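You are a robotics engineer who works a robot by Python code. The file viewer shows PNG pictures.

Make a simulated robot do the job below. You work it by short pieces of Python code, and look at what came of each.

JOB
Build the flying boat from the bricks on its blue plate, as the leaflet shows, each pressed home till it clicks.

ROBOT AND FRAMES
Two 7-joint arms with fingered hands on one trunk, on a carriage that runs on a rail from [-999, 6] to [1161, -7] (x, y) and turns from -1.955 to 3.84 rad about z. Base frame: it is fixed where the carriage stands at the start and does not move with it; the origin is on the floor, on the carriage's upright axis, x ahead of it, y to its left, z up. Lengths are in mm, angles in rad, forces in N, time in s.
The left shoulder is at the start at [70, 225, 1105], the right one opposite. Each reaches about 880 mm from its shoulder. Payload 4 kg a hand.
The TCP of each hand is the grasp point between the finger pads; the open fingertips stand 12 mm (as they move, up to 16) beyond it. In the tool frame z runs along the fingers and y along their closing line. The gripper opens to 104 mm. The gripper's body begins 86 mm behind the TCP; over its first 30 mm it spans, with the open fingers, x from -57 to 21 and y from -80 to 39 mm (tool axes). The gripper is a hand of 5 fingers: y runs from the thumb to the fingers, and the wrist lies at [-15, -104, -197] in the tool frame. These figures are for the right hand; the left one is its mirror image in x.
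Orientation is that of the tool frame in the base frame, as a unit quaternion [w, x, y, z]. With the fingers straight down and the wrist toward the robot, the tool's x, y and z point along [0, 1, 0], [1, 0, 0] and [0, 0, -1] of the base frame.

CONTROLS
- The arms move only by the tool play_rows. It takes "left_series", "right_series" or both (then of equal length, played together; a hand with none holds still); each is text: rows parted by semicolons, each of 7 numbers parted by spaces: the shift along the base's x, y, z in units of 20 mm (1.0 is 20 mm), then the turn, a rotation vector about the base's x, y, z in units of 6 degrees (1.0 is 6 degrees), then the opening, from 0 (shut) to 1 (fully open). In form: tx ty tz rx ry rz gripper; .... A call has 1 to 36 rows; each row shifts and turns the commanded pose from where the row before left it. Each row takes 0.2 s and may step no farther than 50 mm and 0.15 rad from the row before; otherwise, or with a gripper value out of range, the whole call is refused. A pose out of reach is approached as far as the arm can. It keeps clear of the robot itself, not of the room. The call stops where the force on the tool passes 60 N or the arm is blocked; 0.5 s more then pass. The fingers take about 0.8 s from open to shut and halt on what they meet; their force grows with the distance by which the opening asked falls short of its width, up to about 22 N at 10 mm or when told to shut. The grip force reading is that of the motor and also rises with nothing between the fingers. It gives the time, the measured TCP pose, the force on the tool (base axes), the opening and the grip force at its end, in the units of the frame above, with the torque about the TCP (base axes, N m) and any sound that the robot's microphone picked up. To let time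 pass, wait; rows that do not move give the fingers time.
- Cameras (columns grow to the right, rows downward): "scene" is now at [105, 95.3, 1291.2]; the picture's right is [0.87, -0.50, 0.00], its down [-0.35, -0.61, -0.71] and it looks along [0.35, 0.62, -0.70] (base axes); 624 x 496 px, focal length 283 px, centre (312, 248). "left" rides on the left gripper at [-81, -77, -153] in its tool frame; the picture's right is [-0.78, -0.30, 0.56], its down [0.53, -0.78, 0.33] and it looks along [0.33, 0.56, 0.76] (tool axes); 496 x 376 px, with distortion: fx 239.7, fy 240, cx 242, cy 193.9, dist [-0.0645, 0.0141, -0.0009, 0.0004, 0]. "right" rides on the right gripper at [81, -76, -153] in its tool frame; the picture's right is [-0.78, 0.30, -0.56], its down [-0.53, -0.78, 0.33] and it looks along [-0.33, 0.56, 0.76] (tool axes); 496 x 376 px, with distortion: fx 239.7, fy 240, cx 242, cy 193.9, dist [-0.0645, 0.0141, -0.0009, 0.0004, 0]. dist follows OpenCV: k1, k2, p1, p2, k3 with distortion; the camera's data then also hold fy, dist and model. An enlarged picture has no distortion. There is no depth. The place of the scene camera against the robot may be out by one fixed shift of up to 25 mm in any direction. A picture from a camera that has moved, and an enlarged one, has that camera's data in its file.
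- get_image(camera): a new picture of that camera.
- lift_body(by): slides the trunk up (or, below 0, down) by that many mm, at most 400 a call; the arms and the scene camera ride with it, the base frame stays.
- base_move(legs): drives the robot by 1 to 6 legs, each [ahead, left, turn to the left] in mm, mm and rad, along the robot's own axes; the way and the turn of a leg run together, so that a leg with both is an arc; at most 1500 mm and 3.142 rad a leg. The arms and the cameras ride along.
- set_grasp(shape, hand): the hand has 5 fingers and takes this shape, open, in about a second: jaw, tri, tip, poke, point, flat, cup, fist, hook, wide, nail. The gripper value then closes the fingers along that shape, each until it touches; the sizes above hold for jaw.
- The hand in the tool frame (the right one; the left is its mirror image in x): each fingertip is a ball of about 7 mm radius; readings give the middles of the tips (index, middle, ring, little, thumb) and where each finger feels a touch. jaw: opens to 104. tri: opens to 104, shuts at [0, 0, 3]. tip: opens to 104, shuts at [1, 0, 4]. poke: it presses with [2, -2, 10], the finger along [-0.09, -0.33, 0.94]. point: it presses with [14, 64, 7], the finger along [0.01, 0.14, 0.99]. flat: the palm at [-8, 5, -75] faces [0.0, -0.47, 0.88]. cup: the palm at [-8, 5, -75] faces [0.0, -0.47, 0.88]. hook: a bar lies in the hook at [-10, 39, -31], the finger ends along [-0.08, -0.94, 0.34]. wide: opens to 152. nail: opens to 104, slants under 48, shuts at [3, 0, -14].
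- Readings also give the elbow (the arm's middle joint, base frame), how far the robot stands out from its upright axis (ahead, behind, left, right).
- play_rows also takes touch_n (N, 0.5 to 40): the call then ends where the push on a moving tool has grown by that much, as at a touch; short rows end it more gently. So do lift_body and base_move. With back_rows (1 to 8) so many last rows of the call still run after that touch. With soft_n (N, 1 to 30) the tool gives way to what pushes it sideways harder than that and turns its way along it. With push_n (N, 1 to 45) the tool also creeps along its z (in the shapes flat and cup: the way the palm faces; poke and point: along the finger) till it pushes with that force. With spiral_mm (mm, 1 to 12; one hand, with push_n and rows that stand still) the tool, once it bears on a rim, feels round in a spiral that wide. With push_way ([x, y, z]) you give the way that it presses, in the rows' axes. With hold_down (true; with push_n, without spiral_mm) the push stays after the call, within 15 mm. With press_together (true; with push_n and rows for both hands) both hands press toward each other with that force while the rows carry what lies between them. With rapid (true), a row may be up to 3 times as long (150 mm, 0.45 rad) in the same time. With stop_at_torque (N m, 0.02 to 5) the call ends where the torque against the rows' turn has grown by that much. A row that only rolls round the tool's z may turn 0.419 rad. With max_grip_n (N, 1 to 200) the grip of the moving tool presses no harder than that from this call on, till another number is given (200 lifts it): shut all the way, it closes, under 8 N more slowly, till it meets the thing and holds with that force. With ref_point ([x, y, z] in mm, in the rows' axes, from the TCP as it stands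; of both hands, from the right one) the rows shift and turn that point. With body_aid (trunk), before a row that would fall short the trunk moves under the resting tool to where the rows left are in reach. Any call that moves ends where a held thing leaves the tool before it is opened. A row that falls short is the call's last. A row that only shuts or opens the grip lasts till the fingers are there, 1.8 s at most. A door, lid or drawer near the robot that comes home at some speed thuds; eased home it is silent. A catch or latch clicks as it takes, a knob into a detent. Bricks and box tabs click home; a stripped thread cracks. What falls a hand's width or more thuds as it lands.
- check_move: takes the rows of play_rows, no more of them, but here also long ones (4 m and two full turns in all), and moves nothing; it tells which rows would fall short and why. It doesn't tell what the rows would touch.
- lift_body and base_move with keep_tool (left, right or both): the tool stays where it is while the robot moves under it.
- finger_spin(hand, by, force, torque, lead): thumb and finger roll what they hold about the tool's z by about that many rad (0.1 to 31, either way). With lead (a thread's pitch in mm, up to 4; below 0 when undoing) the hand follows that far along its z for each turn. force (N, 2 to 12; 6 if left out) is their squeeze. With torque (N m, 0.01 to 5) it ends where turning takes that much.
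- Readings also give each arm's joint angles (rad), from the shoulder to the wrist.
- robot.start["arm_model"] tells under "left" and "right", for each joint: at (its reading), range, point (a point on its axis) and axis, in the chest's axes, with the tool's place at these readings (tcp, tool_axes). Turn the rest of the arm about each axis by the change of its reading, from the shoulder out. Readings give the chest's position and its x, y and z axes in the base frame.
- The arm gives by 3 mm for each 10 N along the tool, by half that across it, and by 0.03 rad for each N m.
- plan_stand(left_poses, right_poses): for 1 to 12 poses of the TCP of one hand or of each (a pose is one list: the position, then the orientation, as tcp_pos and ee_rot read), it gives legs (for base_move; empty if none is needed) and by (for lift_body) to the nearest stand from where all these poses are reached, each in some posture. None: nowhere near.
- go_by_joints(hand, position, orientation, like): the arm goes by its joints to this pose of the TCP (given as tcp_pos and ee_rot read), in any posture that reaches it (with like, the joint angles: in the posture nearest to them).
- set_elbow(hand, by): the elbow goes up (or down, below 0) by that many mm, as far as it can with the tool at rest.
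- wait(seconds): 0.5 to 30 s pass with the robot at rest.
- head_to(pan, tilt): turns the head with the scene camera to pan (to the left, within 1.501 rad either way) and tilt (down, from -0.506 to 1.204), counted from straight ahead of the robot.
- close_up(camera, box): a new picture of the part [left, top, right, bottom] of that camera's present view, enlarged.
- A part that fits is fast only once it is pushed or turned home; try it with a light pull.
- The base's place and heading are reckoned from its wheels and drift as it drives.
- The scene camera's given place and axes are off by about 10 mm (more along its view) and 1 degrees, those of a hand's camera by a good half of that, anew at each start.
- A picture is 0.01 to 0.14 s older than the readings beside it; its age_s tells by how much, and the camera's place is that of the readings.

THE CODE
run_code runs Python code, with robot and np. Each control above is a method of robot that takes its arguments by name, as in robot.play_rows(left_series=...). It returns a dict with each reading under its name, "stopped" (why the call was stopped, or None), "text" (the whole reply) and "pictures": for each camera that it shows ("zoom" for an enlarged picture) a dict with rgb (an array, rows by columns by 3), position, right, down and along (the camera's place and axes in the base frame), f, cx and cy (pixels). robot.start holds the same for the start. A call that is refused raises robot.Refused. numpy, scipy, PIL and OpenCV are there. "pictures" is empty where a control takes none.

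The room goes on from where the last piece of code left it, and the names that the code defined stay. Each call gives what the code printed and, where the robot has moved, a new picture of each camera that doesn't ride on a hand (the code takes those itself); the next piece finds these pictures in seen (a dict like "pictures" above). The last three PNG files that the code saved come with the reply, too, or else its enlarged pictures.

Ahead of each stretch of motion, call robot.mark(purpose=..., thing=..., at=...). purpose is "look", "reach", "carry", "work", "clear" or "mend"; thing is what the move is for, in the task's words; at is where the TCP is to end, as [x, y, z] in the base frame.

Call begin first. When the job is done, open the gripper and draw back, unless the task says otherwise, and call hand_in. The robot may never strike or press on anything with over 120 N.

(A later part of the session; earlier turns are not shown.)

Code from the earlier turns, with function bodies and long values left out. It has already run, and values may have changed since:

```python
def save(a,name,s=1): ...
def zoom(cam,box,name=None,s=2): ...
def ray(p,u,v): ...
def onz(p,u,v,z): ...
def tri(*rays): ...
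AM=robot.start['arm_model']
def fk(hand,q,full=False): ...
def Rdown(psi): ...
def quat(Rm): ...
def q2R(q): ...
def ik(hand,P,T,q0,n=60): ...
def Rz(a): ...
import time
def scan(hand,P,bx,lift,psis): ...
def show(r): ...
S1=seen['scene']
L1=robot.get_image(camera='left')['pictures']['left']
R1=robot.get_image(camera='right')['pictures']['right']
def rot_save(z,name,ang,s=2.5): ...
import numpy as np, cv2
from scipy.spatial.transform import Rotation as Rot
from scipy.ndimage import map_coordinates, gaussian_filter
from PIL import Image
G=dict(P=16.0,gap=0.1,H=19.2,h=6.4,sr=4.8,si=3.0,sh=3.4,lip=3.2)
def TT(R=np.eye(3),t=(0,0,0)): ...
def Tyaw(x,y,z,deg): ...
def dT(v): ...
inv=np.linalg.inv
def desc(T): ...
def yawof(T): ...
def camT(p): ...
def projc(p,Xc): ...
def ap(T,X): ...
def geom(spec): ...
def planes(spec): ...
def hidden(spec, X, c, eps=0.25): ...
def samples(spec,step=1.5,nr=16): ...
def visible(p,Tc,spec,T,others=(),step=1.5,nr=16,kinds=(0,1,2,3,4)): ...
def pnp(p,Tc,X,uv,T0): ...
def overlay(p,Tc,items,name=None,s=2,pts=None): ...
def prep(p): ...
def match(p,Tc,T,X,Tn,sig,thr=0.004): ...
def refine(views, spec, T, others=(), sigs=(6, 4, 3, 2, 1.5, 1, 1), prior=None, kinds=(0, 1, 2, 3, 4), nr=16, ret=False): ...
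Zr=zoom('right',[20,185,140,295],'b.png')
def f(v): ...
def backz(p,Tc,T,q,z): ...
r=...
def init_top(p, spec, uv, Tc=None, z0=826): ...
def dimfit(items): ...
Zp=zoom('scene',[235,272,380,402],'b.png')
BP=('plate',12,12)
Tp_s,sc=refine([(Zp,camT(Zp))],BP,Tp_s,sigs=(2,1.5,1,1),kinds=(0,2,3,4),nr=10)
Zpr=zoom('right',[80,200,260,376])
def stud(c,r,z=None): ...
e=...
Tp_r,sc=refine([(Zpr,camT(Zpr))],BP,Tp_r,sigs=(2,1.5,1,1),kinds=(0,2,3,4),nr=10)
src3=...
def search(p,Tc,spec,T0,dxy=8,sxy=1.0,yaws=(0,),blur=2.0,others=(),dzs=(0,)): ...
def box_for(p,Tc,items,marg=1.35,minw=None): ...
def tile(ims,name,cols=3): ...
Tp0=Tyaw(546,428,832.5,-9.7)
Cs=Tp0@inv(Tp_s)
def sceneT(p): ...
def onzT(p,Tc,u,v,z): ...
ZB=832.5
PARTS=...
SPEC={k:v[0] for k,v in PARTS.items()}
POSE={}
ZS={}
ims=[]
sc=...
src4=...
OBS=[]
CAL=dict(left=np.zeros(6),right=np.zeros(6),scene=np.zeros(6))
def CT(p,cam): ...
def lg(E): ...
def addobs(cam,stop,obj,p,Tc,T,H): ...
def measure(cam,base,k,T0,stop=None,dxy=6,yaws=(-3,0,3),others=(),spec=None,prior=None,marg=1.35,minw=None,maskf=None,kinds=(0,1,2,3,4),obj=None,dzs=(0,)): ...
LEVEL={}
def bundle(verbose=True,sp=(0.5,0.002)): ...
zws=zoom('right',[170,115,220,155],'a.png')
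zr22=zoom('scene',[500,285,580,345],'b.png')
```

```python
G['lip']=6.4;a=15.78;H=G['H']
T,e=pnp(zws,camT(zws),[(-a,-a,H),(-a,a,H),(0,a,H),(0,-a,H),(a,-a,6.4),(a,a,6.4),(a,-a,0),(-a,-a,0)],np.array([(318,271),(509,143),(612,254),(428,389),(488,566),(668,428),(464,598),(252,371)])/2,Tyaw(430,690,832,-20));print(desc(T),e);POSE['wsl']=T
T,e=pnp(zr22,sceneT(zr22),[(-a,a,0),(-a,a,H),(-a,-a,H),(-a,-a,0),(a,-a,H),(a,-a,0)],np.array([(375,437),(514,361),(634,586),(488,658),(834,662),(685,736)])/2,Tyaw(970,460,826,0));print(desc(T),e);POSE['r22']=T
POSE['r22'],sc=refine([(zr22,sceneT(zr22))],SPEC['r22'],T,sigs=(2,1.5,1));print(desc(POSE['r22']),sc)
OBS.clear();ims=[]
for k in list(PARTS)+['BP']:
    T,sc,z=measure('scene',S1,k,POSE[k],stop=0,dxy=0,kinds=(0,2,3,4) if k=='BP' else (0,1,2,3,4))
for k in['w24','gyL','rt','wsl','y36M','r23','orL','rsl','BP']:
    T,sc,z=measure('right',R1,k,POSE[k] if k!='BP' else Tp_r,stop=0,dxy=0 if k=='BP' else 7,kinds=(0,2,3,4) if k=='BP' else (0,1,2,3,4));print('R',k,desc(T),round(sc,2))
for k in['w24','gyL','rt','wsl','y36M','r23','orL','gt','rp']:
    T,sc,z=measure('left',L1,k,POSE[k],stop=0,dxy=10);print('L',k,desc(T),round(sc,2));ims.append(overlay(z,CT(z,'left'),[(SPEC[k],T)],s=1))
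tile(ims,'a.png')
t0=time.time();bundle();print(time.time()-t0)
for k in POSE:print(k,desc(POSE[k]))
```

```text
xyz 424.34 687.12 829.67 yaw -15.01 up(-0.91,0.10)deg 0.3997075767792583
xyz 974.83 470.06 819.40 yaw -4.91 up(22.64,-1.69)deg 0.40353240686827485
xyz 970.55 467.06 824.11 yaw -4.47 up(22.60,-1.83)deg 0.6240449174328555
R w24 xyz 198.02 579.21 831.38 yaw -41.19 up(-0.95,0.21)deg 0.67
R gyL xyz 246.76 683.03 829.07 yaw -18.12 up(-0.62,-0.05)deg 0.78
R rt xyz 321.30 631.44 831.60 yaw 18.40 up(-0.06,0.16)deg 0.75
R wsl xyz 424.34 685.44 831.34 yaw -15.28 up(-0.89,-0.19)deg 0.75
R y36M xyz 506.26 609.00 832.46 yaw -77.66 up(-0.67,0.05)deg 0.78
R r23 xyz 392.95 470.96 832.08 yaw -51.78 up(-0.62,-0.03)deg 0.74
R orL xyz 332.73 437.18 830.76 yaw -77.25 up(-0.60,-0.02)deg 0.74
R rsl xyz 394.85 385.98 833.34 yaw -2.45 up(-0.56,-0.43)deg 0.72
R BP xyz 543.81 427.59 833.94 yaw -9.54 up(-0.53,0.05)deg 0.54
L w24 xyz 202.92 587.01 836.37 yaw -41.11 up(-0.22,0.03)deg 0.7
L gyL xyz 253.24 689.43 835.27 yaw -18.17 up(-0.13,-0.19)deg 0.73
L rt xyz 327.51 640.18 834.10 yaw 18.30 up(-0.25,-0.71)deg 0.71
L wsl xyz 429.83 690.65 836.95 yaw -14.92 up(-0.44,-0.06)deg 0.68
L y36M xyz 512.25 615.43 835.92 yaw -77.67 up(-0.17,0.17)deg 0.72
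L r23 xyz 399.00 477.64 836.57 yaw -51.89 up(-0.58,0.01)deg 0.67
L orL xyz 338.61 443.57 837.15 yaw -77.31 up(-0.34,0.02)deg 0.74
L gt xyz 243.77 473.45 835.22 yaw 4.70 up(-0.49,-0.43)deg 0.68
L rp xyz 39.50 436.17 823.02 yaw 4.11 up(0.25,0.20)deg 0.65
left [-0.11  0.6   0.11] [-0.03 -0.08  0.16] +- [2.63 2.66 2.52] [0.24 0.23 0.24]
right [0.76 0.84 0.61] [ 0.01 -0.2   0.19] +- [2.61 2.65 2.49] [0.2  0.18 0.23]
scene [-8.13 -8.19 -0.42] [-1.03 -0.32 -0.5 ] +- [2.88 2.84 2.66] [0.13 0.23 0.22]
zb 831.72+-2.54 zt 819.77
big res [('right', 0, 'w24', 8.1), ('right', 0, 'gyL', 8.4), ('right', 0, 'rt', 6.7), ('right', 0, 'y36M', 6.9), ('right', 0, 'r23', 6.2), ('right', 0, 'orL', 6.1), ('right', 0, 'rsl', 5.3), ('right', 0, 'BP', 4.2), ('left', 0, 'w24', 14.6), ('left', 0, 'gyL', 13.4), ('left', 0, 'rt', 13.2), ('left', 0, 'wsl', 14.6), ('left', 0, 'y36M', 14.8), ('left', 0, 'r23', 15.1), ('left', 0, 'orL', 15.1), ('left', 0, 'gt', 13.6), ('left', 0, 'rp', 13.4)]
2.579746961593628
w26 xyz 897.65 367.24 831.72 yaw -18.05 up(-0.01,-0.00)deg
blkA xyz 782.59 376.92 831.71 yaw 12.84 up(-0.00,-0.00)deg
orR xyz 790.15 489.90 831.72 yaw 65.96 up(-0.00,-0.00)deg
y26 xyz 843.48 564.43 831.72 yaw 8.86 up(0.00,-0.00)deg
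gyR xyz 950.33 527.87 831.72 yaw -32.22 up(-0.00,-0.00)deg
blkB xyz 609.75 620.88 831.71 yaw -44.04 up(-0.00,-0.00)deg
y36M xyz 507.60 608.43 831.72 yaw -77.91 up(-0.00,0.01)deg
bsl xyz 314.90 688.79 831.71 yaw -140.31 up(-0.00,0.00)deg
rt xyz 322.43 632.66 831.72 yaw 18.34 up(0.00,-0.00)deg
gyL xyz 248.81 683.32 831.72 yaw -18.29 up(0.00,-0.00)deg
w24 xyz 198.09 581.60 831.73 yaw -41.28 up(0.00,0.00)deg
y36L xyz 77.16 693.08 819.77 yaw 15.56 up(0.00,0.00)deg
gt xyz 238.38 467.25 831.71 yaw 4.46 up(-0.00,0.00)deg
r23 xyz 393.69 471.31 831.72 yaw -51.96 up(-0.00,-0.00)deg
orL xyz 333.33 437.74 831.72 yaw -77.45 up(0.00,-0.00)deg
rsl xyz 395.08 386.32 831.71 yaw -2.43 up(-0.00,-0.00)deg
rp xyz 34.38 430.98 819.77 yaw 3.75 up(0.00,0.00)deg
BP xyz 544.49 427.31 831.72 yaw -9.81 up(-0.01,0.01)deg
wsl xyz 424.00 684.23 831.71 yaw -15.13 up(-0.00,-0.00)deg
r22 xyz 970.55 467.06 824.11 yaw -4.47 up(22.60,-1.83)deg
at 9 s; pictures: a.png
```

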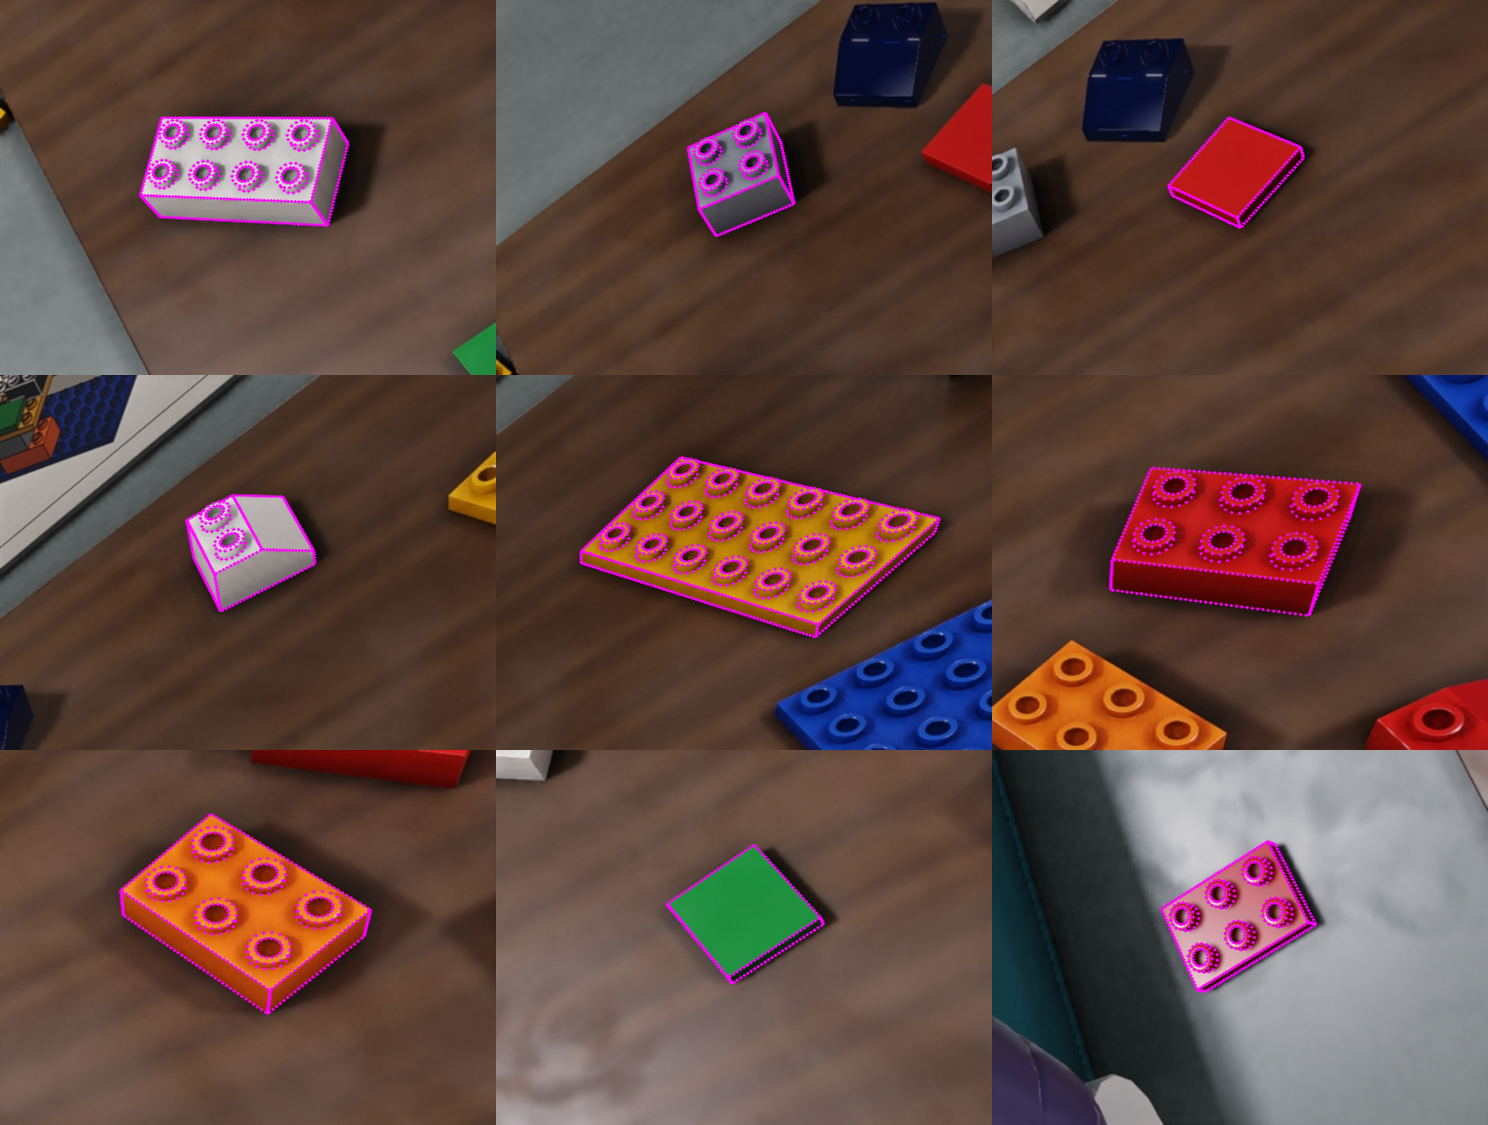

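```python
src4=src4.replace("r.append(e/(1+(s/5)**2)**.25)","r.append(e)")
src4=src4.replace("""    for it in range(4):
        r=f(x)
        if it in(0,2): J=np.column_stack([(f(x+h*e)-r)/h for e,h in zip(np.eye(len(x)),hs)])
        x=x-np.linalg.lstsq(J,r,rcond=None)[0]
""","""    for it in range(10):
        r=f(x)
        if it==0: J0=np.column_stack([(f(x+h*e)-r)/h for e,h in zip(np.eye(len(x)),hs)])
        w=np.ones(len(r))
        if it>1:
            no=len(OBS);w[:6*no]=np.repeat(1/np.sqrt(1+(np.linalg.norm(r[:6*no].reshape(-1,6),axis=1)/5)**2),6)
        J=J0*w[:,None];x=x-np.linalg.solve(J.T@J,J.T@(r*w))
""")
_O,_C,_L=OBS,CAL,LEVEL;exec(src4);OBS,CAL,LEVEL=_O,_C,_L;open('vis4.py','w').write(src4)
bundle(2)
for k in POSE:print(k,desc(POSE[k]))
```

```text
left [-0.89  5.88  1.23] [ 0.1  -0.09  0.09] +- [2.5  2.51 2.47] [0.19 0.16 0.23]
right [ 5.52 -0.19  1.97] [ 0.15 -0.34  0.45] +- [2.48 2.53 2.46] [0.19 0.16 0.22]
scene [ -7.06 -12.05   0.71] [-1.02 -0.4  -0.59] +- [2.72 2.7  2.63] [0.13 0.23 0.22]
zb 833.95+-2.47 zt 821.89
big res []
('left', 0) [-0.02  0.12  0.03] [ 0.03 -0.    0.01]
('right', 0) [ 0.11 -0.    0.04] [ 0.01 -0.05  0.04]
('scene', 0) [-0.01 -0.02  0.  ] [-0.02 -0.01 -0.01]
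w26 xyz 898.27 371.47 833.95 yaw -17.93 up(-0.01,-0.00)deg
blkA xyz 783.20 380.91 833.94 yaw 12.96 up(-0.00,-0.00)deg
orR xyz 790.55 493.89 833.95 yaw 66.07 up(-0.00,-0.00)deg
y26 xyz 843.73 568.53 833.95 yaw 8.98 up(0.00,-0.00)deg
gyR xyz 950.65 532.20 833.95 yaw -32.11 up(-0.00,-0.00)deg
blkB xyz 609.92 624.48 833.95 yaw -43.92 up(-0.00,-0.00)deg
y36M xyz 507.73 611.86 833.93 yaw -77.80 up(-0.01,0.01)deg
bsl xyz 315.01 691.74 833.95 yaw -140.19 up(-0.00,0.00)deg
rt xyz 322.76 635.62 833.95 yaw 18.21 up(0.00,-0.00)deg
gyL xyz 248.95 686.06 833.94 yaw -18.23 up(0.00,-0.01)deg
w24 xyz 198.42 584.37 833.96 yaw -41.24 up(-0.00,0.00)deg
y36L xyz 77.24 695.65 821.88 yaw 15.68 up(0.00,-0.00)deg
gt xyz 239.02 470.08 833.94 yaw 4.60 up(-0.00,-0.00)deg
r23 xyz 394.22 474.47 833.96 yaw -51.91 up(-0.01,-0.00)deg
orL xyz 333.99 440.73 833.96 yaw -77.38 up(-0.00,-0.01)deg
rsl xyz 395.83 389.47 833.95 yaw -2.43 up(-0.00,-0.01)deg
rp xyz 35.07 433.44 821.89 yaw 3.89 up(0.00,0.00)deg
BP xyz 545.08 430.77 833.96 yaw -9.71 up(-0.00,0.00)deg
wsl xyz 426.00 688.23 833.95 yaw -15.17 up(-0.01,-0.00)deg
r22 xyz 970.55 467.06 824.11 yaw -4.47 up(22.60,-1.83)deg
at 9 s; pictures: none, as the robot has not moved
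```

```python
src5=r'''
ST={}
PSI=dict(left=90.,right=90.)
def upd(r):
    for k,v in r.items():
        if k!='pictures':ST[k]=v
    for h in('left','right'): PSI[h]=cur(h)[3]
    return r
def toolT(h): return TT(q2R(ST[h+'_ee_rot']),ST[h+'_tcp_pos'])
def p2T(v): return TT(Rot.from_rotvec(np.radians([v[4],v[5],0])).as_matrix()@Rdown(v[3]),v[:3])
def T2p(T,near):
    z=T[:3,2];ax=np.cross([0,0,-1.],z);s=np.linalg.norm(ax);rv=ax/s*np.arctan2(s,-z[2]) if s>1e-9 else np.zeros(3)
    R=Rot.from_rotvec(rv).as_matrix().T@T[:3,:3];ps=np.degrees(np.arctan2(R[1,1],R[0,1]));ps=near+(ps-near+180)%360-180
    return np.r_[T[:3,3],ps,np.degrees(rv[:2])]
def cur(h): return T2p(toolT(h),PSI[h])
def P6(*a): return np.array(list(a)+[0.]*(6-len(a)),float)
def curve(p0,p1,up0=0,up1=0,via=None,rot=(0.,1.),n=200):
    # Bezier from p0 to p1 that leaves and arrives upright
    ez=np.array([0,0,1.]);C=[p0[:3]]+([p0[:3]+ez*up0] if up0 else [])+[np.array(v,float) for v in (via or [])]+([p1[:3]+ez*up1] if up1 else [])+[p1[:3]]
    t=np.linspace(0,1,n);Q=np.array(C)[None].repeat(n,0)
    while Q.shape[1]>1: Q=Q[:,:-1]*(1-t)[:,None,None]+Q[:,1:]*t[:,None,None]
    u=np.clip((t-rot[0])/(rot[1]-rot[0]),0,1);u=u*u*(3-2*u) if rot!=(0.,1.) else u
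    return np.column_stack([Q[:,0],p0[3:]+u[:,None]*(p1[3:]-p0[3:])])
def timed(path,v=42,w=7.8,n=None,nmin=2):
    d=np.diff(path,axis=0);c=np.maximum(np.linalg.norm(d[:,:3],axis=1)/v,np.linalg.norm(d[:,3:],axis=1)/w)+1e-9;s=np.r_[0,np.cumsum(c)]
    def prof(n):
        k=np.arange(n);return np.minimum(1,np.minimum(k+1,n-k)/2.6)
    if n is None:
        n=nmin
        while prof(n).sum()<s[-1]:n+=1
    q=np.r_[0,np.cumsum(prof(n))];q=q/q[-1]*s[-1]
    return np.column_stack([np.interp(q,s,path[:,i]) for i in range(6)])
def series(ps,g):
    g=np.broadcast_to(g,(len(ps)-1,));out=[]
    for i in range(len(ps)-1):
        A,B=p2T(ps[i]),p2T(ps[i+1]);rv=np.degrees(Rot.from_matrix(B[:3,:3]@A[:3,:3].T).as_rotvec())/6
        out.append(' '.join('%.4f'%x for x in np.r_[(B[:3,3]-A[:3,3])/20,rv,g[i]]))
    return '; '.join(out)
GR=dict(left=1.,right=1.)
def brief(r,hs=('left','right')):
    upd(r);extra={k:v for k,v in r.items() if not k.startswith(('left_','right_')) and k not in('pictures','text','stands out','chest axes','trunk travel left (down, up)','robot x, y, heading','head pan, tilt','chest position')}
    print(extra)
    for h in hs:
        print(' ',h,cur(h),'F',r[h+'_force'],'M',r[h+'_torque'],'w',r[h+'_width'],'gf',r[h+'_finger_force'],'q',np.round(r[h+'_joint angles'],2),{k:v for k,v in r.items() if k.startswith(h+'_') and k[len(h)+1:] not in('tcp_pos','ee_rot','force','torque','width','finger_force','shape','fingertips','joint angles','elbow')})
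    return r
def play(paths,grips={},v=42,w=7.8,check=False,**kw):
    n=max(len(timed(p,v,w))-1 for p in paths.values());a={}
    for h,p in paths.items():
        g=grips.get(h,GR[h])
        if isinstance(g,tuple):   # (value, from, to): change the opening over that part of the way
            u=np.clip(((np.arange(n)+1)/n-g[1])/(g[2]-g[1]),0,1);g=GR[h]+u*(g[0]-GR[h])
        a[h+'_series']=series(timed(p,v,w,n),g)
        if not check: GR[h]=float(np.ravel(g)[-1])
    if check: return robot.check_move(**a)
    return brief(robot.play_rows(**a,**kw),list(paths))
def cell(c,r,lev,yaw=0):  # centre (in studs from the plate's corner), height of the underside over the plate's top
    return POSE['BP']@Tyaw((c-6)*16,(r-6)*16,G['h']+lev,yaw)
'''
open('vis5.py','w').write(src5);exec(src5)
upd(r);print(cur('left'),cur('right'))
def chain(h,ps):
    ps=[cur(h)]+[P6(*p) for p in ps];out=[ps[0]]
    for a,b in zip(ps[:-1],ps[1:]):
        n=int(np.ceil(max(abs(b[3]-a[3])/100,1)))
        out+=[a+(b-a)*(i+1)/n for i in range(n)]
    r=robot.check_move(**{h+'_series':series(out,1)});print(h,r['text'][:900]);print()
Z=850
chain('left',[(198,584,Z,49),(482,441,Z,80),(426,688,Z,75),(624,417,Z,80),(334,441,Z,12.6),(540,350,Z,80),(249,686,Z,72),(558,510,Z+20,80),(394,474,Z,38),(553,430,Z+20,80)])
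chain('left',[(315,692,Z,-50),(592,423,Z+20,80)])
chain('left',[(315,692,Z,130),(592,423,Z+20,-100)])
chain('left',[(508,612,Z,12),(560,477,Z+40,-10),(77,696,Z-20,106),(545,382,Z+40,-10),(35,433,Z-20,94),(553,430,Z+40,80),(239,470,Z-10,5),(530,352,Z+40,-10),(323,636,Z-10,18),(558,510,Z+40,-10),(396,389,Z,88),(466,444,Z+60,80)])
chain('right',[(898,371,Z,72),(561,428,Z,80),(790,494,Z,156),(566,508,Z,80),(950,532,Z,58),(531,352,Z+20,80),(975,467,Z,85,0,22),(466,444,Z+20,80),(844,568,Z-10,99),(466,444,Z+40,170),(783,381,Z,103),(553,381,Z+60,170),(610,624,Z,136),(569,475,Z+60,170)])
```

```text
Traceback (most recent call last):
  File "code19", line 60, in <module>
    upd(r);print(cur('left'),cur('right'))
    ~~~^^^
AttributeError: 'numpy.ndarray' object has no attribute 'items'. Did you mean: 'item'?
at 9 s; pictures: none, as the robot has not moved
```

```python
rr=robot.get_image(camera='scene');print(rr.keys())
if 'left_tcp_pos' in rr: upd(rr)
else: upd({'left_tcp_pos':[139.8,367.8,1134.7],'left_ee_rot':[0,-0.005,1,0],'right_tcp_pos':[487.4,442.2,1055.6],'right_ee_rot':[0,-0.005,1,0]})
print(cur('left'),cur('right'))
def chain(h,ps):
    ps=[cur(h)]+[P6(*p) for p in ps];out=[ps[0]]
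    for a,b in zip(ps[:-1],ps[1:]):
        n=int(np.ceil(max(abs(b[3]-a[3])/100,1)))
        out+=[a+(b-a)*(i+1)/n for i in range(n)]
    try: r=robot.check_move(**{h+'_series':series(out,1)});print(h,r['text'][:900]);print()
    except robot.Refused as e: print(e)
Z=850
chain('left',[(198,584,Z,49),(482,441,Z,80),(426,688,Z,75),(624,417,Z,80),(334,441,Z,12.6),(540,350,Z,80),(249,686,Z,72),(558,510,Z+20,80),(394,474,Z,38),(553,430,Z+20,80)])
chain('left',[(315,692,Z,-50),(592,423,Z+20,80)])
chain('left',[(315,692,Z,130),(592,423,Z+20,-100)])
chain('left',[(508,612,Z,12),(560,477,Z+40,-10),(77,696,Z-20,106),(545,382,Z+40,-10),(35,433,Z-20,94),(553,430,Z+40,80)])
chain('left',[(239,470,Z-10,5),(530,352,Z+40,-10),(323,636,Z-10,18),(558,510,Z+40,-10),(396,389,Z,88),(466,444,Z+60,80)])
chain('right',[(898,371,Z,72),(561,428,Z,80),(790,494,Z,156),(566,508,Z,80),(950,532,Z,58),(531,352,Z+20,80),(975,467,Z,85,0,22),(466,444,Z+20,80)])
chain('right',[(844,568,Z-10,99),(466,444,Z+40,170),(783,381,Z,103),(553,381,Z+60,170),(610,624,Z,136),(569,475,Z+60,170)])
```

```text
dict_keys(['stopped', 'text', 'taken', 'pictures'])
[ 139.8   367.8  1134.7    90.57    0.      0.  ] [ 487.4   442.2  1055.6    90.57    0.      0.  ]
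left left hand would fall short: row 3, 4, 5, 8, 9, 10 (row 3: the arm would meet the other arm; short by 232.0 mm and 0.07 rad; the last pose is in reach with the trunk moved by -50.0 mm; with body_aid the robot looks for a place from which the rows are in reach)
left fingertips at the last pose, as now bent (base frame): [[568.0, 486.0, 867.0], [552.0, 490.0, 866.0], [535.0, 494.0, 869.0], [520.0, 493.0, 888.0], [542.0, 371.0, 867.0]]

left left hand would fall short: row 2, 3, 4 (row 2: the arm is stretched; short by 63.0 mm and 0.332 rad; another posture of the arm reaches the last pose; with body_aid the robot looks for a place from which the rows are in reach)
left fingertips at the last pose, as now bent (base frame): [[607.0, 479.0, 867.0], [591.0, 483.0, 866.0], [574.0, 487.0, 870.0], [559.0, 486.0, 889.0], [581.0, 365.0, 868.0]]

left left hand would fall short: row 4 (row 4: the arm would meet the other arm; short by 67.0 mm and 0.698 rad; the last pose is in reach with the trunk moved by 50.0 mm; with body_aid the robot looks for a place from which the rows are in reach)
left fingertips at the last pose, as now bent (base frame): [[575.0, 366.0, 867.0], [592.0, 363.0, 866.0], [608.0, 359.0, 870.0], [624.0, 359.0, 889.0], [601.0, 481.0, 868.0]]

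left left hand would fall short: row 2, 3, 6, 9 (row 2: the arm would meet the other arm; short by 53.0 mm and 0.14 rad; another posture of the arm reaches the last pose; with body_aid the robot looks for a place from which the rows are in reach)
left fingertips at the last pose, as now bent (base frame): [[568.0, 486.0, 887.0], [552.0, 490.0, 886.0], [535.0, 494.0, 889.0], [520.0, 493.0, 908.0], [542.0, 371.0, 887.0]]

left left hand would fall short: row 2, 4, 5, 6 (row 2: the arm would meet the other arm; short by 12.0 mm and 0.017 rad; another posture of the arm reaches the last pose; with body_aid the robot looks for a place from which the rows are in reach)
left fingertips at the last pose, as now bent (base frame): [[481.0, 500.0, 907.0], [465.0, 504.0, 906.0], [448.0, 508.0, 909.0], [433.0, 507.0, 928.0], [455.0, 385.0, 907.0]]

right right hand would fall short: row 1, 2, 3, 4, 7 (row 1: joint 4 at its end (1 is at the shoulder); short by 204.0 mm and 0.14 rad; another posture of the arm reaches the last pose; with body_aid the robot looks for a place from which the rows are in reach)
right fingertips at the last pose, as now bent (base frame): [[470.0, 502.0, 867.0], [487.0, 500.0, 866.0], [504.0, 497.0, 870.0], [518.0, 493.0, 889.0], [456.0, 386.0, 868.0]]

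right right hand would fall short: row 3, 4, 6 (row 3: joint 4 at its end (1 is at the shoulder); short by 61.0 mm and 0.209 rad; another posture of the arm reaches the last pose; with body_aid the robot looks for a place from which the rows are in reach)
right fingertips at the last pose, as now bent (base frame): [[511.0, 479.0, 907.0], [513.0, 496.0, 906.0], [516.0, 513.0, 910.0], [520.0, 527.0, 929.0], [627.0, 465.0, 908.0]]
at 9 s; pictures: scene
```

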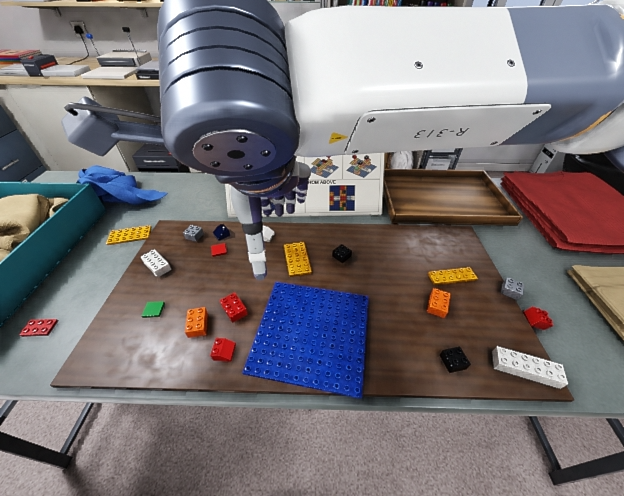

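```python
def chk(ps,lift,mirror=False):
    h='right';ps=[P6(*p) for p in ps]
    for p in ps:
        p[2]-=lift
        if mirror: p[0]=2*555-p[0];p[3]=181-p[3];p[5]*=-1
    ps=[cur(h)]+ps;out=[ps[0]];idx=[]
    for j,(a,b) in enumerate(zip(ps[:-1],ps[1:])):
        n=int(np.ceil(max(abs(b[3]-a[3])/60,1)))
        out+=[a+(b-a)*(i+1)/n for i in range(n)];idx+=[j+1]*n
    t=robot.check_move(right_series=series(out,1))['text'].split('\n')[0]
    print(lift,'L' if mirror else 'R',''.join('%x'%i for i in idx),t[:170])
for lift in(80,130,180):
    chk([(198,584,Z,49),(482,441,Z,80),(426,688,Z,75),(624,417,Z,80),(334,441,Z,12.6),(540,350,Z,80),(249,686,Z,72),(558,510,Z+20,80),(394,474,Z,38),(553,430,Z+20,80)],lift,True)
    chk([(553,430,Z+20,80),(315,692,Z,130),(592,423,Z+20,-100),(508,612,Z,12)],lift,True)
    chk([(508,612,Z,12),(560,477,Z+40,-10),(77,696,Z-20,106),(545,382,Z+40,-10),(35,433,Z-20,94),(553,430,Z+40,80)],lift,True)
    chk([(239,470,Z-10,5),(530,352,Z+40,-10),(323,636,Z-10,18),(558,510,Z+40,-10),(396,389,Z,88),(466,444,Z+60,80)],lift,True)
    chk([(898,371,Z,72),(561,428,Z,80),(790,494,Z,156),(566,508,Z,80),(950,532,Z,58),(531,352,Z+20,80),(975,467,Z,85,0,22),(466,444,Z+20,80)],lift)
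    chk([(844,568,Z-10,99),(466,444,Z+40,170),(783,381,Z,103),(553,381,Z+60,170),(610,624,Z,136),(569,475,Z+60,170)],lift)
    print()
```

```text
80 L 12345566789a right hand would fall short: row 1, 2, 6, 7 (row 1: joint 7 at its end (1 is at the shoulder); short by 95.0 mm and 0.14 rad; another posture of the arm reaches the last 
80 L 12333344 right hand would fall short: row 4, 5, 6, 7, 8 (row 4: joint 7 at its end (1 is at the shoulder); short by 47.0 mm and 0.489 rad; another posture of the arm reaches the l
80 L 1123344556 right hand would fall short: row 2, 3, 4, 5, 7, 8, 9 (row 2: joint 7 at its end (1 is at the shoulder); short by 90.0 mm and 0.367 rad; another posture of the arm reaches
80 L 11234556 right hand would fall short: row 2, 3, 4, 5, 6 (row 2: joint 7 at its end (1 is at the shoulder); short by 181.0 mm and 0.559 rad; another posture of the arm reaches the 
80 R 1233445678 right hand would fall short: row 1, 2, 4, 5 (row 1: joint 4 at its end (1 is at the shoulder); short by 228.0 mm and 0.157 rad; another posture of the arm reaches the las
80 R 122334456 right hand would fall short: row 9 (row 9: joint 7 at its end (1 is at the shoulder); short by 91.0 mm and 0.349 rad; another posture of the arm reaches the last pose; wi

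130 L 12345566789a right hand would fall short: row 1, 2, 6, 7 (row 1: joint 7 at its end (1 is at the shoulder); short by 94.0 mm and 0.122 rad; another posture of the arm reaches the last
130 L 12333344 right hand would fall short: row 4, 5, 6, 7, 8 (row 4: joint 7 at its end (1 is at the shoulder); short by 45.0 mm and 0.489 rad; another posture of the arm reaches the l
130 L 1123344556 right hand would fall short: row 2, 3, 4, 5, 7, 8 (row 2: joint 7 at its end (1 is at the shoulder); short by 99.0 mm and 0.349 rad; another posture of the arm reaches th
130 L 11234556 right hand would fall short: row 2, 3, 4, 5, 6, 7 (row 2: joint 7 at its end (1 is at the shoulder); short by 189.0 mm and 0.541 rad; another posture of the arm reaches t
130 R 1233445678 right hand would fall short: row 1, 2, 4, 5 (row 1: joint 4 at its end (1 is at the shoulder); short by 230.0 mm and 0.14 rad; another posture of the arm reaches the last
130 R 122334456 right hand would fall short: row 9 (row 9: joint 7 at its end (1 is at the shoulder); short by 108.0 mm and 0.384 rad; another posture of the arm reaches the last pose; w

180 L 12345566789a right hand would fall short: row 1, 2, 6, 7, 8, 9 (row 1: joint 7 at its end (1 is at the shoulder); short by 87.0 mm and 0.105 rad; another posture of the arm reaches th
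180 L 12333344 right hand would fall short: row 4, 5, 6, 7, 8 (row 4: joint 7 at its end (1 is at the shoulder); short by 46.0 mm and 0.489 rad; another posture of the arm reaches the l
180 L 1123344556 right hand would fall short: row 2, 3, 4, 5, 7, 8, 10 (row 2: joint 7 at its end (1 is at the shoulder); short by 108.0 mm and 0.349 rad; another posture of the arm reach
180 L 11234556 right hand would fall short: row 2, 3, 4, 5, 6, 7, 8 (row 2: joint 3, 7 at its end (1 is at the shoulder); short by 185.0 mm and 0.489 rad; another posture of the arm rea
180 R 1233445678 right hand would fall short: row 1, 2, 4, 5, 9, 10 (row 1: joint 5 at its end (1 is at the shoulder); short by 96.0 mm and 0.07 rad; another posture of the arm reaches th
180 R 122334456 right hand would fall short: row 9 (row 9: joint 7 at its end (1 is at the shoulder); short by 103.0 mm and 0.367 rad; another posture of the arm reaches the last pose; w
at 9 s; pictures: scene
```

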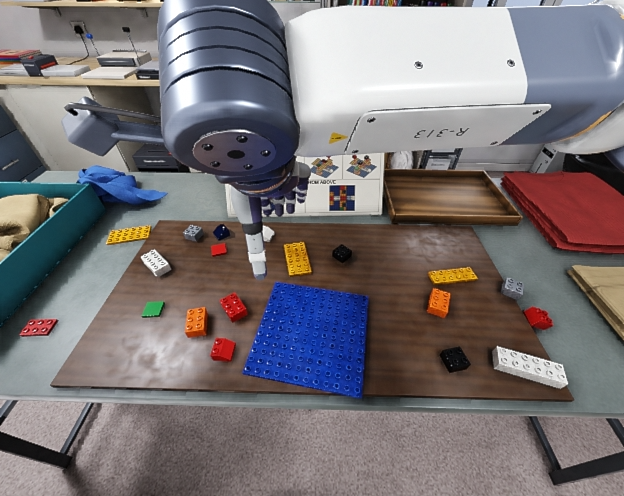

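```python
def rodr(a,th):
    K=np.array([[0,-a[2],a[1]],[a[2],0,-a[0]],[-a[1],a[0],0]]);return np.eye(3)+np.sin(th)*K+(1-np.cos(th))*K@K
AX={h:np.array([np.array(a)/np.linalg.norm(a) for a in AM[h]['axis']]) for h in AM};PT={h:np.array(AM[h]['point']) for h in AM}
def fk(hand,q,full=False):
    m=AM[hand];Rm=np.eye(3);t=np.zeros(3);pts=[];axs=[]
    for i in range(7):
        a=AX[hand][i];p=PT[hand][i];pts.append(Rm@p+t);axs.append(Rm@a)
        Ri=rodr(a,q[i]-m['at'][i]);t=Rm@(p-Ri@p)+t;Rm=Rm@Ri
    P=Rm@np.array(m['tcp'])+t;T=Rm@np.array(m['tool_axes']).T
    return (P,T,np.array(pts),np.array(axs)) if full else (P,T)
def ik6(hand,P,T,q,n=30):
    q=q.copy();fr=[0,1,3,4,5,6]
    for i in range(n):
        p,t,pts,axs=fk(hand,q,True);e=np.r_[(P-p)/300,Rot.from_matrix(T@t.T).as_rotvec()]
        if np.abs(e).max()<1e-3:return q,pts
        J=np.vstack([np.cross(axs,p-pts).T/300,axs.T])[:,fr];dq=np.linalg.solve(J.T@J+1e-4*np.eye(6),J.T@e);m=np.abs(dq).max()
        q[fr]+=dq*min(1,0.5/m)
    return None,None
def wrap(a):return (a+np.pi)%(2*np.pi)-np.pi
def sweep(hand,p6,lift,bx=558.1,hd=1.581):
    Rc=Rz(hd);c=np.array([bx,-3,1104+lift]);T=p2T(P6(*p6));P=Rc.T@(T[:3,3]-c);Tt=Rc.T@T[:3,:3];rg=np.array(AM[hand]['range']);best={}
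    for seq in(np.arange(-0.6,1.3,0.2),np.arange(-0.8,-2.1,-0.2)):
        q=np.array([0.6,0.9,-0.6,1.6,1.3,-1.0,0.3])
        for q3 in seq:
            q0=q.copy();q0[2]=q3;s,pts=ik6(hand,P,Tt,q0)
            if s is None:continue
            q=s
            for f in(0,1):
                t=s.copy()
                if f:t[4]+=np.pi;t[5]*=-1;t[6]+=np.pi
                t=wrap(t);b='A' if t[5]<0 else 'B';m=np.minimum(t-rg[:,0],rg[:,1]-t).min()
                if m>best.get(b,(-9,))[0]:best[b]=(m,t,Rc@pts[3]+c)
    return best
RP=[(898,371,Z,72),(561,428,Z,80),(790,494,Z,156),(790,494,Z,-24),(566,508,Z,80),(950,532,Z,58),(950,532,Z,148),(531,352,Z+20,80),(975,467,Z,85,0,22),(466,444,Z+20,80),(844,568,Z-10,99),(466,444,Z+40,170),(466,444,Z+40,-10),(783,381,Z,103),(553,381,Z+60,170),(610,624,Z,136),(569,475,Z+60,170)]
LP=[(198,584,Z,49),(624,417,Z,80),(334,441,Z,12.6),(394,474,Z,38),(315,692,Z,130),(592,423,Z+20,-100),(508,612,Z,12),(560,477,Z+40,-10),(77,696,Z-20,106),(35,433,Z-20,94),(239,470,Z-10,5),(396,389,Z,88),(466,444,Z+60,80)]
for h,PS in(('right',RP),('left',LP)):
    for p in PS:
        s=''
        for lift in(0,100,170):
            b=sweep(h,p,lift);s+=' | '+' '.join('%s%5.2f'%(k,b[k][0]) if k in b else k+'  -- ' for k in 'AB')
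            if lift==100:s2=str(b['A'][1]) if 'A' in b else ''
        print(h[0],'%-28s'%str(p),s,s2)
```

```text
r (898, 371, 850, 72)           | A-0.05 B-0.05 | A 0.09 B 0.06 | A 0.25 B-0.11 [-0.04 -0.3   0.6   2.42  0.   -1.6  -0.37]
r (561, 428, 850, 80)           | A 0.34 B 0.34 | A 0.43 B 0.42 | A 0.46 B 0.23 [ 1.47  0.25 -2.    2.07  0.7  -1.57  2.17]
r (790, 494, 850, 156)          | A 0.60 B 0.47 | A 0.70 B 0.57 | A 0.83 B 0.69 [ 0.48  0.93 -0.6   1.81  1.4  -1.15 -0.65]
r (790, 494, 850, -24)          | A-0.07 B 0.13 | A-0.03 B 0.24 | A 0.01 B 0.32 [ 1.26  0.59 -1.6   1.6   1.24 -2.02  3.03]
r (566, 508, 850, 80)           | A 0.56 B 0.56 | A 0.57 B 0.47 | A 0.57 B 0.31 [ 1.52  0.28 -2.    1.85  0.75 -1.38  2.  ]
r (950, 532, 850, 58)           | A 0.51 B 0.51 | A 0.62 B 0.38 | A 0.74 B 0.25 [ 0.55  1.12 -0.8   1.9   0.53 -1.3   1.3 ]
r (950, 532, 850, 148)          | A 0.91 B 0.81 | A 0.98 B 0.97 | A 1.04 B 1.08 [ 0.79  1.2  -1.    1.45  1.88 -0.97 -1.03]
r (531, 352, 870, 80)           | A 0.23 B 0.23 | A 0.26 B 0.26 | A 0.24 B 0.24 [ 1.49  0.07 -2.    2.19  0.8  -1.75  2.4 ]
r (975, 467, 850, 85, 0, 22)    | A 0.57 B 0.29 | A 0.69 B 0.28 | A 0.82 B 0.30 [-0.3   1.52 -0.2   1.83  1.53 -0.4   0.41]
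r (466, 444, 870, 80)           | A 0.38 B 0.38 | A 0.36 B 0.36 | A 0.38 B 0.38 [ 1.58 -0.04 -2.    1.81  0.91 -1.5   2.2 ]
r (844, 568, 840, 99)           | A 0.60 B 0.60 | A 0.71 B 0.52 | A 0.84 B 0.38 [ 0.6   0.96 -0.8   1.8   0.74 -1.02  0.57]
r (466, 444, 890, 170)          | A 0.65 B 0.17 | A 0.72 B 0.34 | A 0.76 B 0.32 [ 1.46  0.36 -1.8   1.8   1.33 -0.69  0.13]
r (466, 444, 890, -10)          | A-0.09 B 0.08 | A-0.09 B 0.08 | A-0.08 B 0.06 [ 1.45 -0.28 -1.8   1.13  1.57 -1.99 -3.1 ]
r (783, 381, 850, 103)          | A-0.06 B-0.06 | A 0.08 B 0.08 | A 0.24 B 0.03 [-0.24  0.38  0.    2.43  0.37 -1.49  0.1 ]
r (553, 381, 910, 170)          | A 0.30 B 0.06 | A 0.35 B 0.21 | A 0.44 B 0.37 [ 0.58  0.42 -0.8   2.16  0.98 -1.5  -0.2 ]
r (610, 624, 850, 136)          | A 0.97 B 0.17 | A 0.94 B 0.22 | A 0.88 B 0.29 [ 1.28  0.53 -1.6   1.43  1.23 -0.73  0.2 ]
r (569, 475, 910, 170)          | A 0.61 B 0.16 | A 0.66 B 0.34 | A 0.74 B 0.48 [ 1.52  0.63 -1.8   1.86  1.58 -0.7  -0.21]
l (198, 584, 850, 49)           | A 0.97 B 0.40 | A 1.07 B 0.56 | A 1.20 B 0.66 [ 1.12  1.1  -1.4   1.44  1.74 -0.73 -0.57]
l (624, 417, 850, 80)           | A 0.42 B 0.42 | A 0.52 B 0.37 | A 0.55 B 0.18 [ 1.48  0.12 -2.    1.99  0.65 -1.39  1.93]
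l (334, 441, 850, 12.6)         | A 0.50 B 0.50 | A 0.60 B 0.60 | A 0.72 B 0.72 [ 0.56  1.05 -0.8   1.91  1.55 -1.08 -0.79]
l (394, 474, 850, 38)           | A 0.41 B 0.12 | A 0.51 B 0.31 | A 0.64 B 0.45 [ 0.55  0.88 -0.8   2.    1.05 -1.06 -0.09]
l (315, 692, 850, 130)          | A 0.66 B 0.66 | A 0.77 B 0.57 | A 0.82 B 0.57 [ 1.42  0.51 -1.8   1.24  0.85 -1.23  1.67]
l (592, 423, 870, -100)         | A 0.40 B 0.40 | A 0.38 B 0.38 | A 0.38 B 0.38 [ 1.56 -0.02 -2.    1.24  2.26 -1.53 -2.22]
l (508, 612, 850, 12)           | A 0.90 B 0.62 | A 0.85 B 0.73 | A 0.78 B 0.78 [ 1.3   0.45 -1.6   1.2   1.86 -0.85 -0.81]
l (560, 477, 890, -10)          | A 0.80 B 0.64 | A 0.86 B 0.69 | A 0.88 B 0.76 [ 1.34  0.51 -1.6   1.65  1.79 -0.94 -0.77]
l (77, 696, 830, 106)           | A 1.06 B 0.48 | A 0.91 B 0.51 | A 0.71 B 0.41 [ 0.84  0.7  -0.6   0.95  0.71 -0.95  0.3 ]
l (35, 433, 830, 94)            | A 0.59 B 0.49 | A 0.71 B 0.63 | A 0.84 B 0.55 [-0.33  1.74 -0.4   1.81  0.84 -0.26  0.94]
l (239, 470, 840, 5)            | A 0.79 B 0.79 | A 0.90 B 0.90 | A 0.93 B 1.03 [ 0.91  1.17 -1.2   1.61  1.95 -1.08 -1.3 ]
l (396, 389, 850, 88)           | A-0.03 B-0.03 | A 0.10 B 0.06 | A 0.26 B-0.12 [ 1.34  0.91 -2.    2.41  0.34 -1.34  1.74]
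l (466, 444, 910, 80)           | A 0.18 B 0.18 | A 0.23 B 0.23 | A 0.33 B 0.18 [ 1.64  0.68 -2.    2.28  0.67 -1.24  1.67]
at 9 s; pictures: none, as the robot has not moved
```

```python
POSE['r22'],sc=refine([(zr22,CT(zr22,'scene'))],SPEC['r22'],CT(zr22,'scene')@inv(sceneT(zr22))@POSE['r22'],sigs=(2,1.5,1));print(desc(POSE['r22']))
hov=P6(898,371,935,72)
b=sweep('right',hov,180);print(b['A'])
robot.mark(purpose='reach',thing='white 2x6 brick',at=[898,371,935])
r=brief(robot.lift_body(by=180))
r=brief(robot.set_grasp(shape='tri',hand='right'),['right']);print(r['right_fingertips'],r['chest position'])
```

```text
xyz 969.71 469.30 826.32 yaw -4.51 up(22.59,-1.80)deg
(np.float64(0.08195975593967608), array([-0.03, -0.29,  0.6 ,  2.43, -0.  , -1.62, -0.37]), array([694.21,  74.88, 955.03]))
{'stopped': None, 'time': 11.5}
  left [ 139.4   368.   1313.1    90.57    0.      0.  ] F [0.7, -0.3, 0.8] M [-0.04, -0.04, 0.0] w 103.8 gf 0.0 q [ 0.98  1.7  -0.21  2.09  1.74 -1.62  0.49] {}
  right [ 488.2   442.   1235.2    90.57   -0.11   -0.12] F [0.1, 0.4, -0.2] M [0.0, 0.0, 0.04] w 103.5 gf 0.2 q [ 1.98  0.18 -1.49  1.91 -1.77  1.68 -1.44] {}
{'stopped': None, 'time': 12.4}
  right [ 488.5   442.1  1235.3    90.57    0.      0.  ] F [-0.3, 0.8, -0.7] M [-0.03, 0.02, 0.03] w 101.8 gf 0.0 q [ 1.98  0.18 -1.49  1.91 -1.77  1.68 -1.44] {}
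[[8.8, 57.8, 3.2], [-9.6, 58.7, 4.9], [-25.2, -7.3, -51.3], [-35.9, -8.9, -55.2], [0.3, -59.1, 1.4]] [558.5, -4.1, 1283.6]
at 12 s; pictures: scene
```

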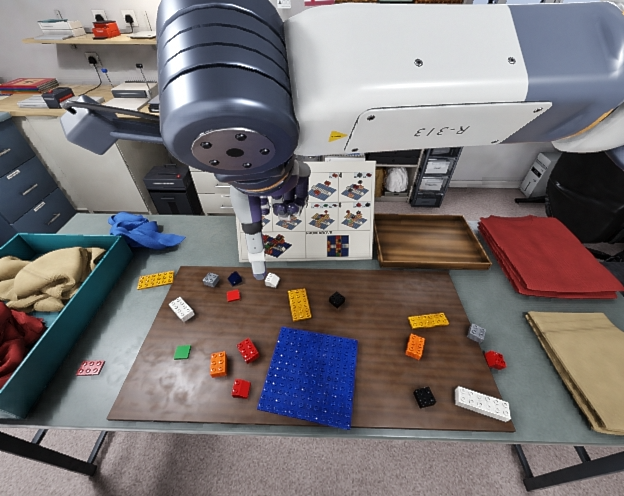

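```python
def chest(): return TT(Rz(1.581),ST['chest position'])
def sols(hand,p6):
    T=inv(chest())@p2T(p6);q=np.array([0.3,0.9,-0.6,2.0,1.0,-1.0,0.5]);out=[]
    for seq in(np.arange(-0.6,0.3,0.3),np.arange(-0.9,-2.2,-0.3)):
        q=np.array([0.3,0.9,-0.6,2.0,1.0,-1.0,0.5])
        for q3 in seq:
            q0=q.copy();q0[2]=q3;s,pts=ik6(hand,T[:3,3],T[:3,:3],q0)
            if s is None:continue
            q=s;out.append((wrap(s),ap(chest(),pts[3])))
    return sorted(out,key=lambda a:-a[0][2])
hov=P6(898,371,925,72)
SS=sols('right',hov)
for s,e in SS:print(s,e)
qa=np.array(ST['right_joint angles']);qb=SS[4][0]
for t in np.linspace(0,1,11):
    p,R_,pts,_=fk('right',qa+t*(qb-qa),True);T=chest()@TT(R_,p);print(T[:3,3],T[:3,2],ap(T,[81,-76,-153]),ap(chest(),pts[3]))
```

```text
[-0.45  1.04  0.    2.41  0.32 -1.29  1.09] [1076.59   13.68 1120.13]
[-0.31  1.38 -0.3   2.41  0.31 -1.18  1.46] [1115.66   68.65 1211.4 ]
[-0.05  1.46 -0.6   2.41  0.3  -1.15  1.55] [1119.43   85.85 1234.89]
[ 0.24  1.49 -0.9   2.41  0.3  -1.13  1.6 ] [1120.24   93.71 1245.04]
[ 0.53  1.5  -1.2   2.41  0.3  -1.13  1.62] [1120.5    98.71 1251.4 ]
[ 0.82  1.51 -1.5   2.41  0.29 -1.12  1.65] [1120.55  102.74 1256.4 ]
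[ 1.11  1.51 -1.8   2.41  0.29 -1.12  1.67] [1120.47  106.64 1261.17]
[ 1.4   1.5  -2.1   2.41  0.29 -1.11  1.69] [1120.25  111.16 1266.6 ]
[ 488.08  441.51 1234.85] [ 0. -0. -1.] [ 407.71  365.1  1387.98] [ 821.91  377.48 1420.83]
[ 461.56  401.28 1199.93] [-0.42 -0.34 -0.84] [ 445.07  406.77 1388.19] [ 866.01  386.21 1372.81]
[ 442.31  371.84 1203.45] [-0.77 -0.47 -0.43] [ 500.03  455.82 1362.7 ] [ 908.75  381.99 1324.62]
[ 439.42  372.55 1226.81] [-0.96 -0.29  0.01] [ 564.5   490.68 1305.21] [ 949.37  365.27 1279.84]
[ 458.91  405.15 1244.3 ] [-0.95  0.12  0.28] [ 626.13  491.91 1228.4 ] [ 987.15  337.45 1241.75]
[ 501.94  455.32 1235.78] [-0.79  0.57  0.24] [ 673.77  456.64 1156.91] [1021.41  300.82 1213.14]
[ 565.22  501.21 1194.31] [-0.53  0.84 -0.05] [ 702.94  401.61 1111.49] [1051.51  258.3  1196.07]
[ 642.73  523.03 1126.35] [-0.29  0.85 -0.44] [ 718.29  352.4  1095.97] [1076.9   213.31 1191.67]
[ 727.85  508.96 1046.97] [-0.12  0.63 -0.77] [ 731.43  326.58 1096.65] [1097.11  169.44 1200.14]
[814.63 456.48 974.19] [-0.03  0.31 -0.95] [ 755.25  322.86 1094.04] [1111.73  130.19 1220.63]
[898. 371. 925.] [ 0.  0. -1.] [ 797.48  323.75 1078.  ] [1120.5    98.71 1251.4 ]
at 12 s; pictures: none, as the robot has not moved
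```

```python
r=brief(robot.go_by_joints(hand='right',position=[898,371,925],orientation=quat(Rdown(72)),like=[float(x) for x in SS[3][0]]),['right']);print(r['right_elbow'])
def pic(cam): return robot.get_image(camera=cam)['pictures'][cam]
R2=pic('right');save(R2['rgb'],'r.png',2)
S2=pic('scene')
```

```text
{'stopped': None, 'time': 16.9}
  right [898.1  371.9  924.7   72.17   0.     0.  ] F [-0.1, -0.5, 0.4] M [0.0, -0.03, 0.01] w 101.8 gf 0.0 q [ 0.3   1.5  -0.97  2.41  0.29 -1.12  1.61] {}
[1121.6, 94.9, 1247.1]
at 17 s; pictures: scene, r.png
```

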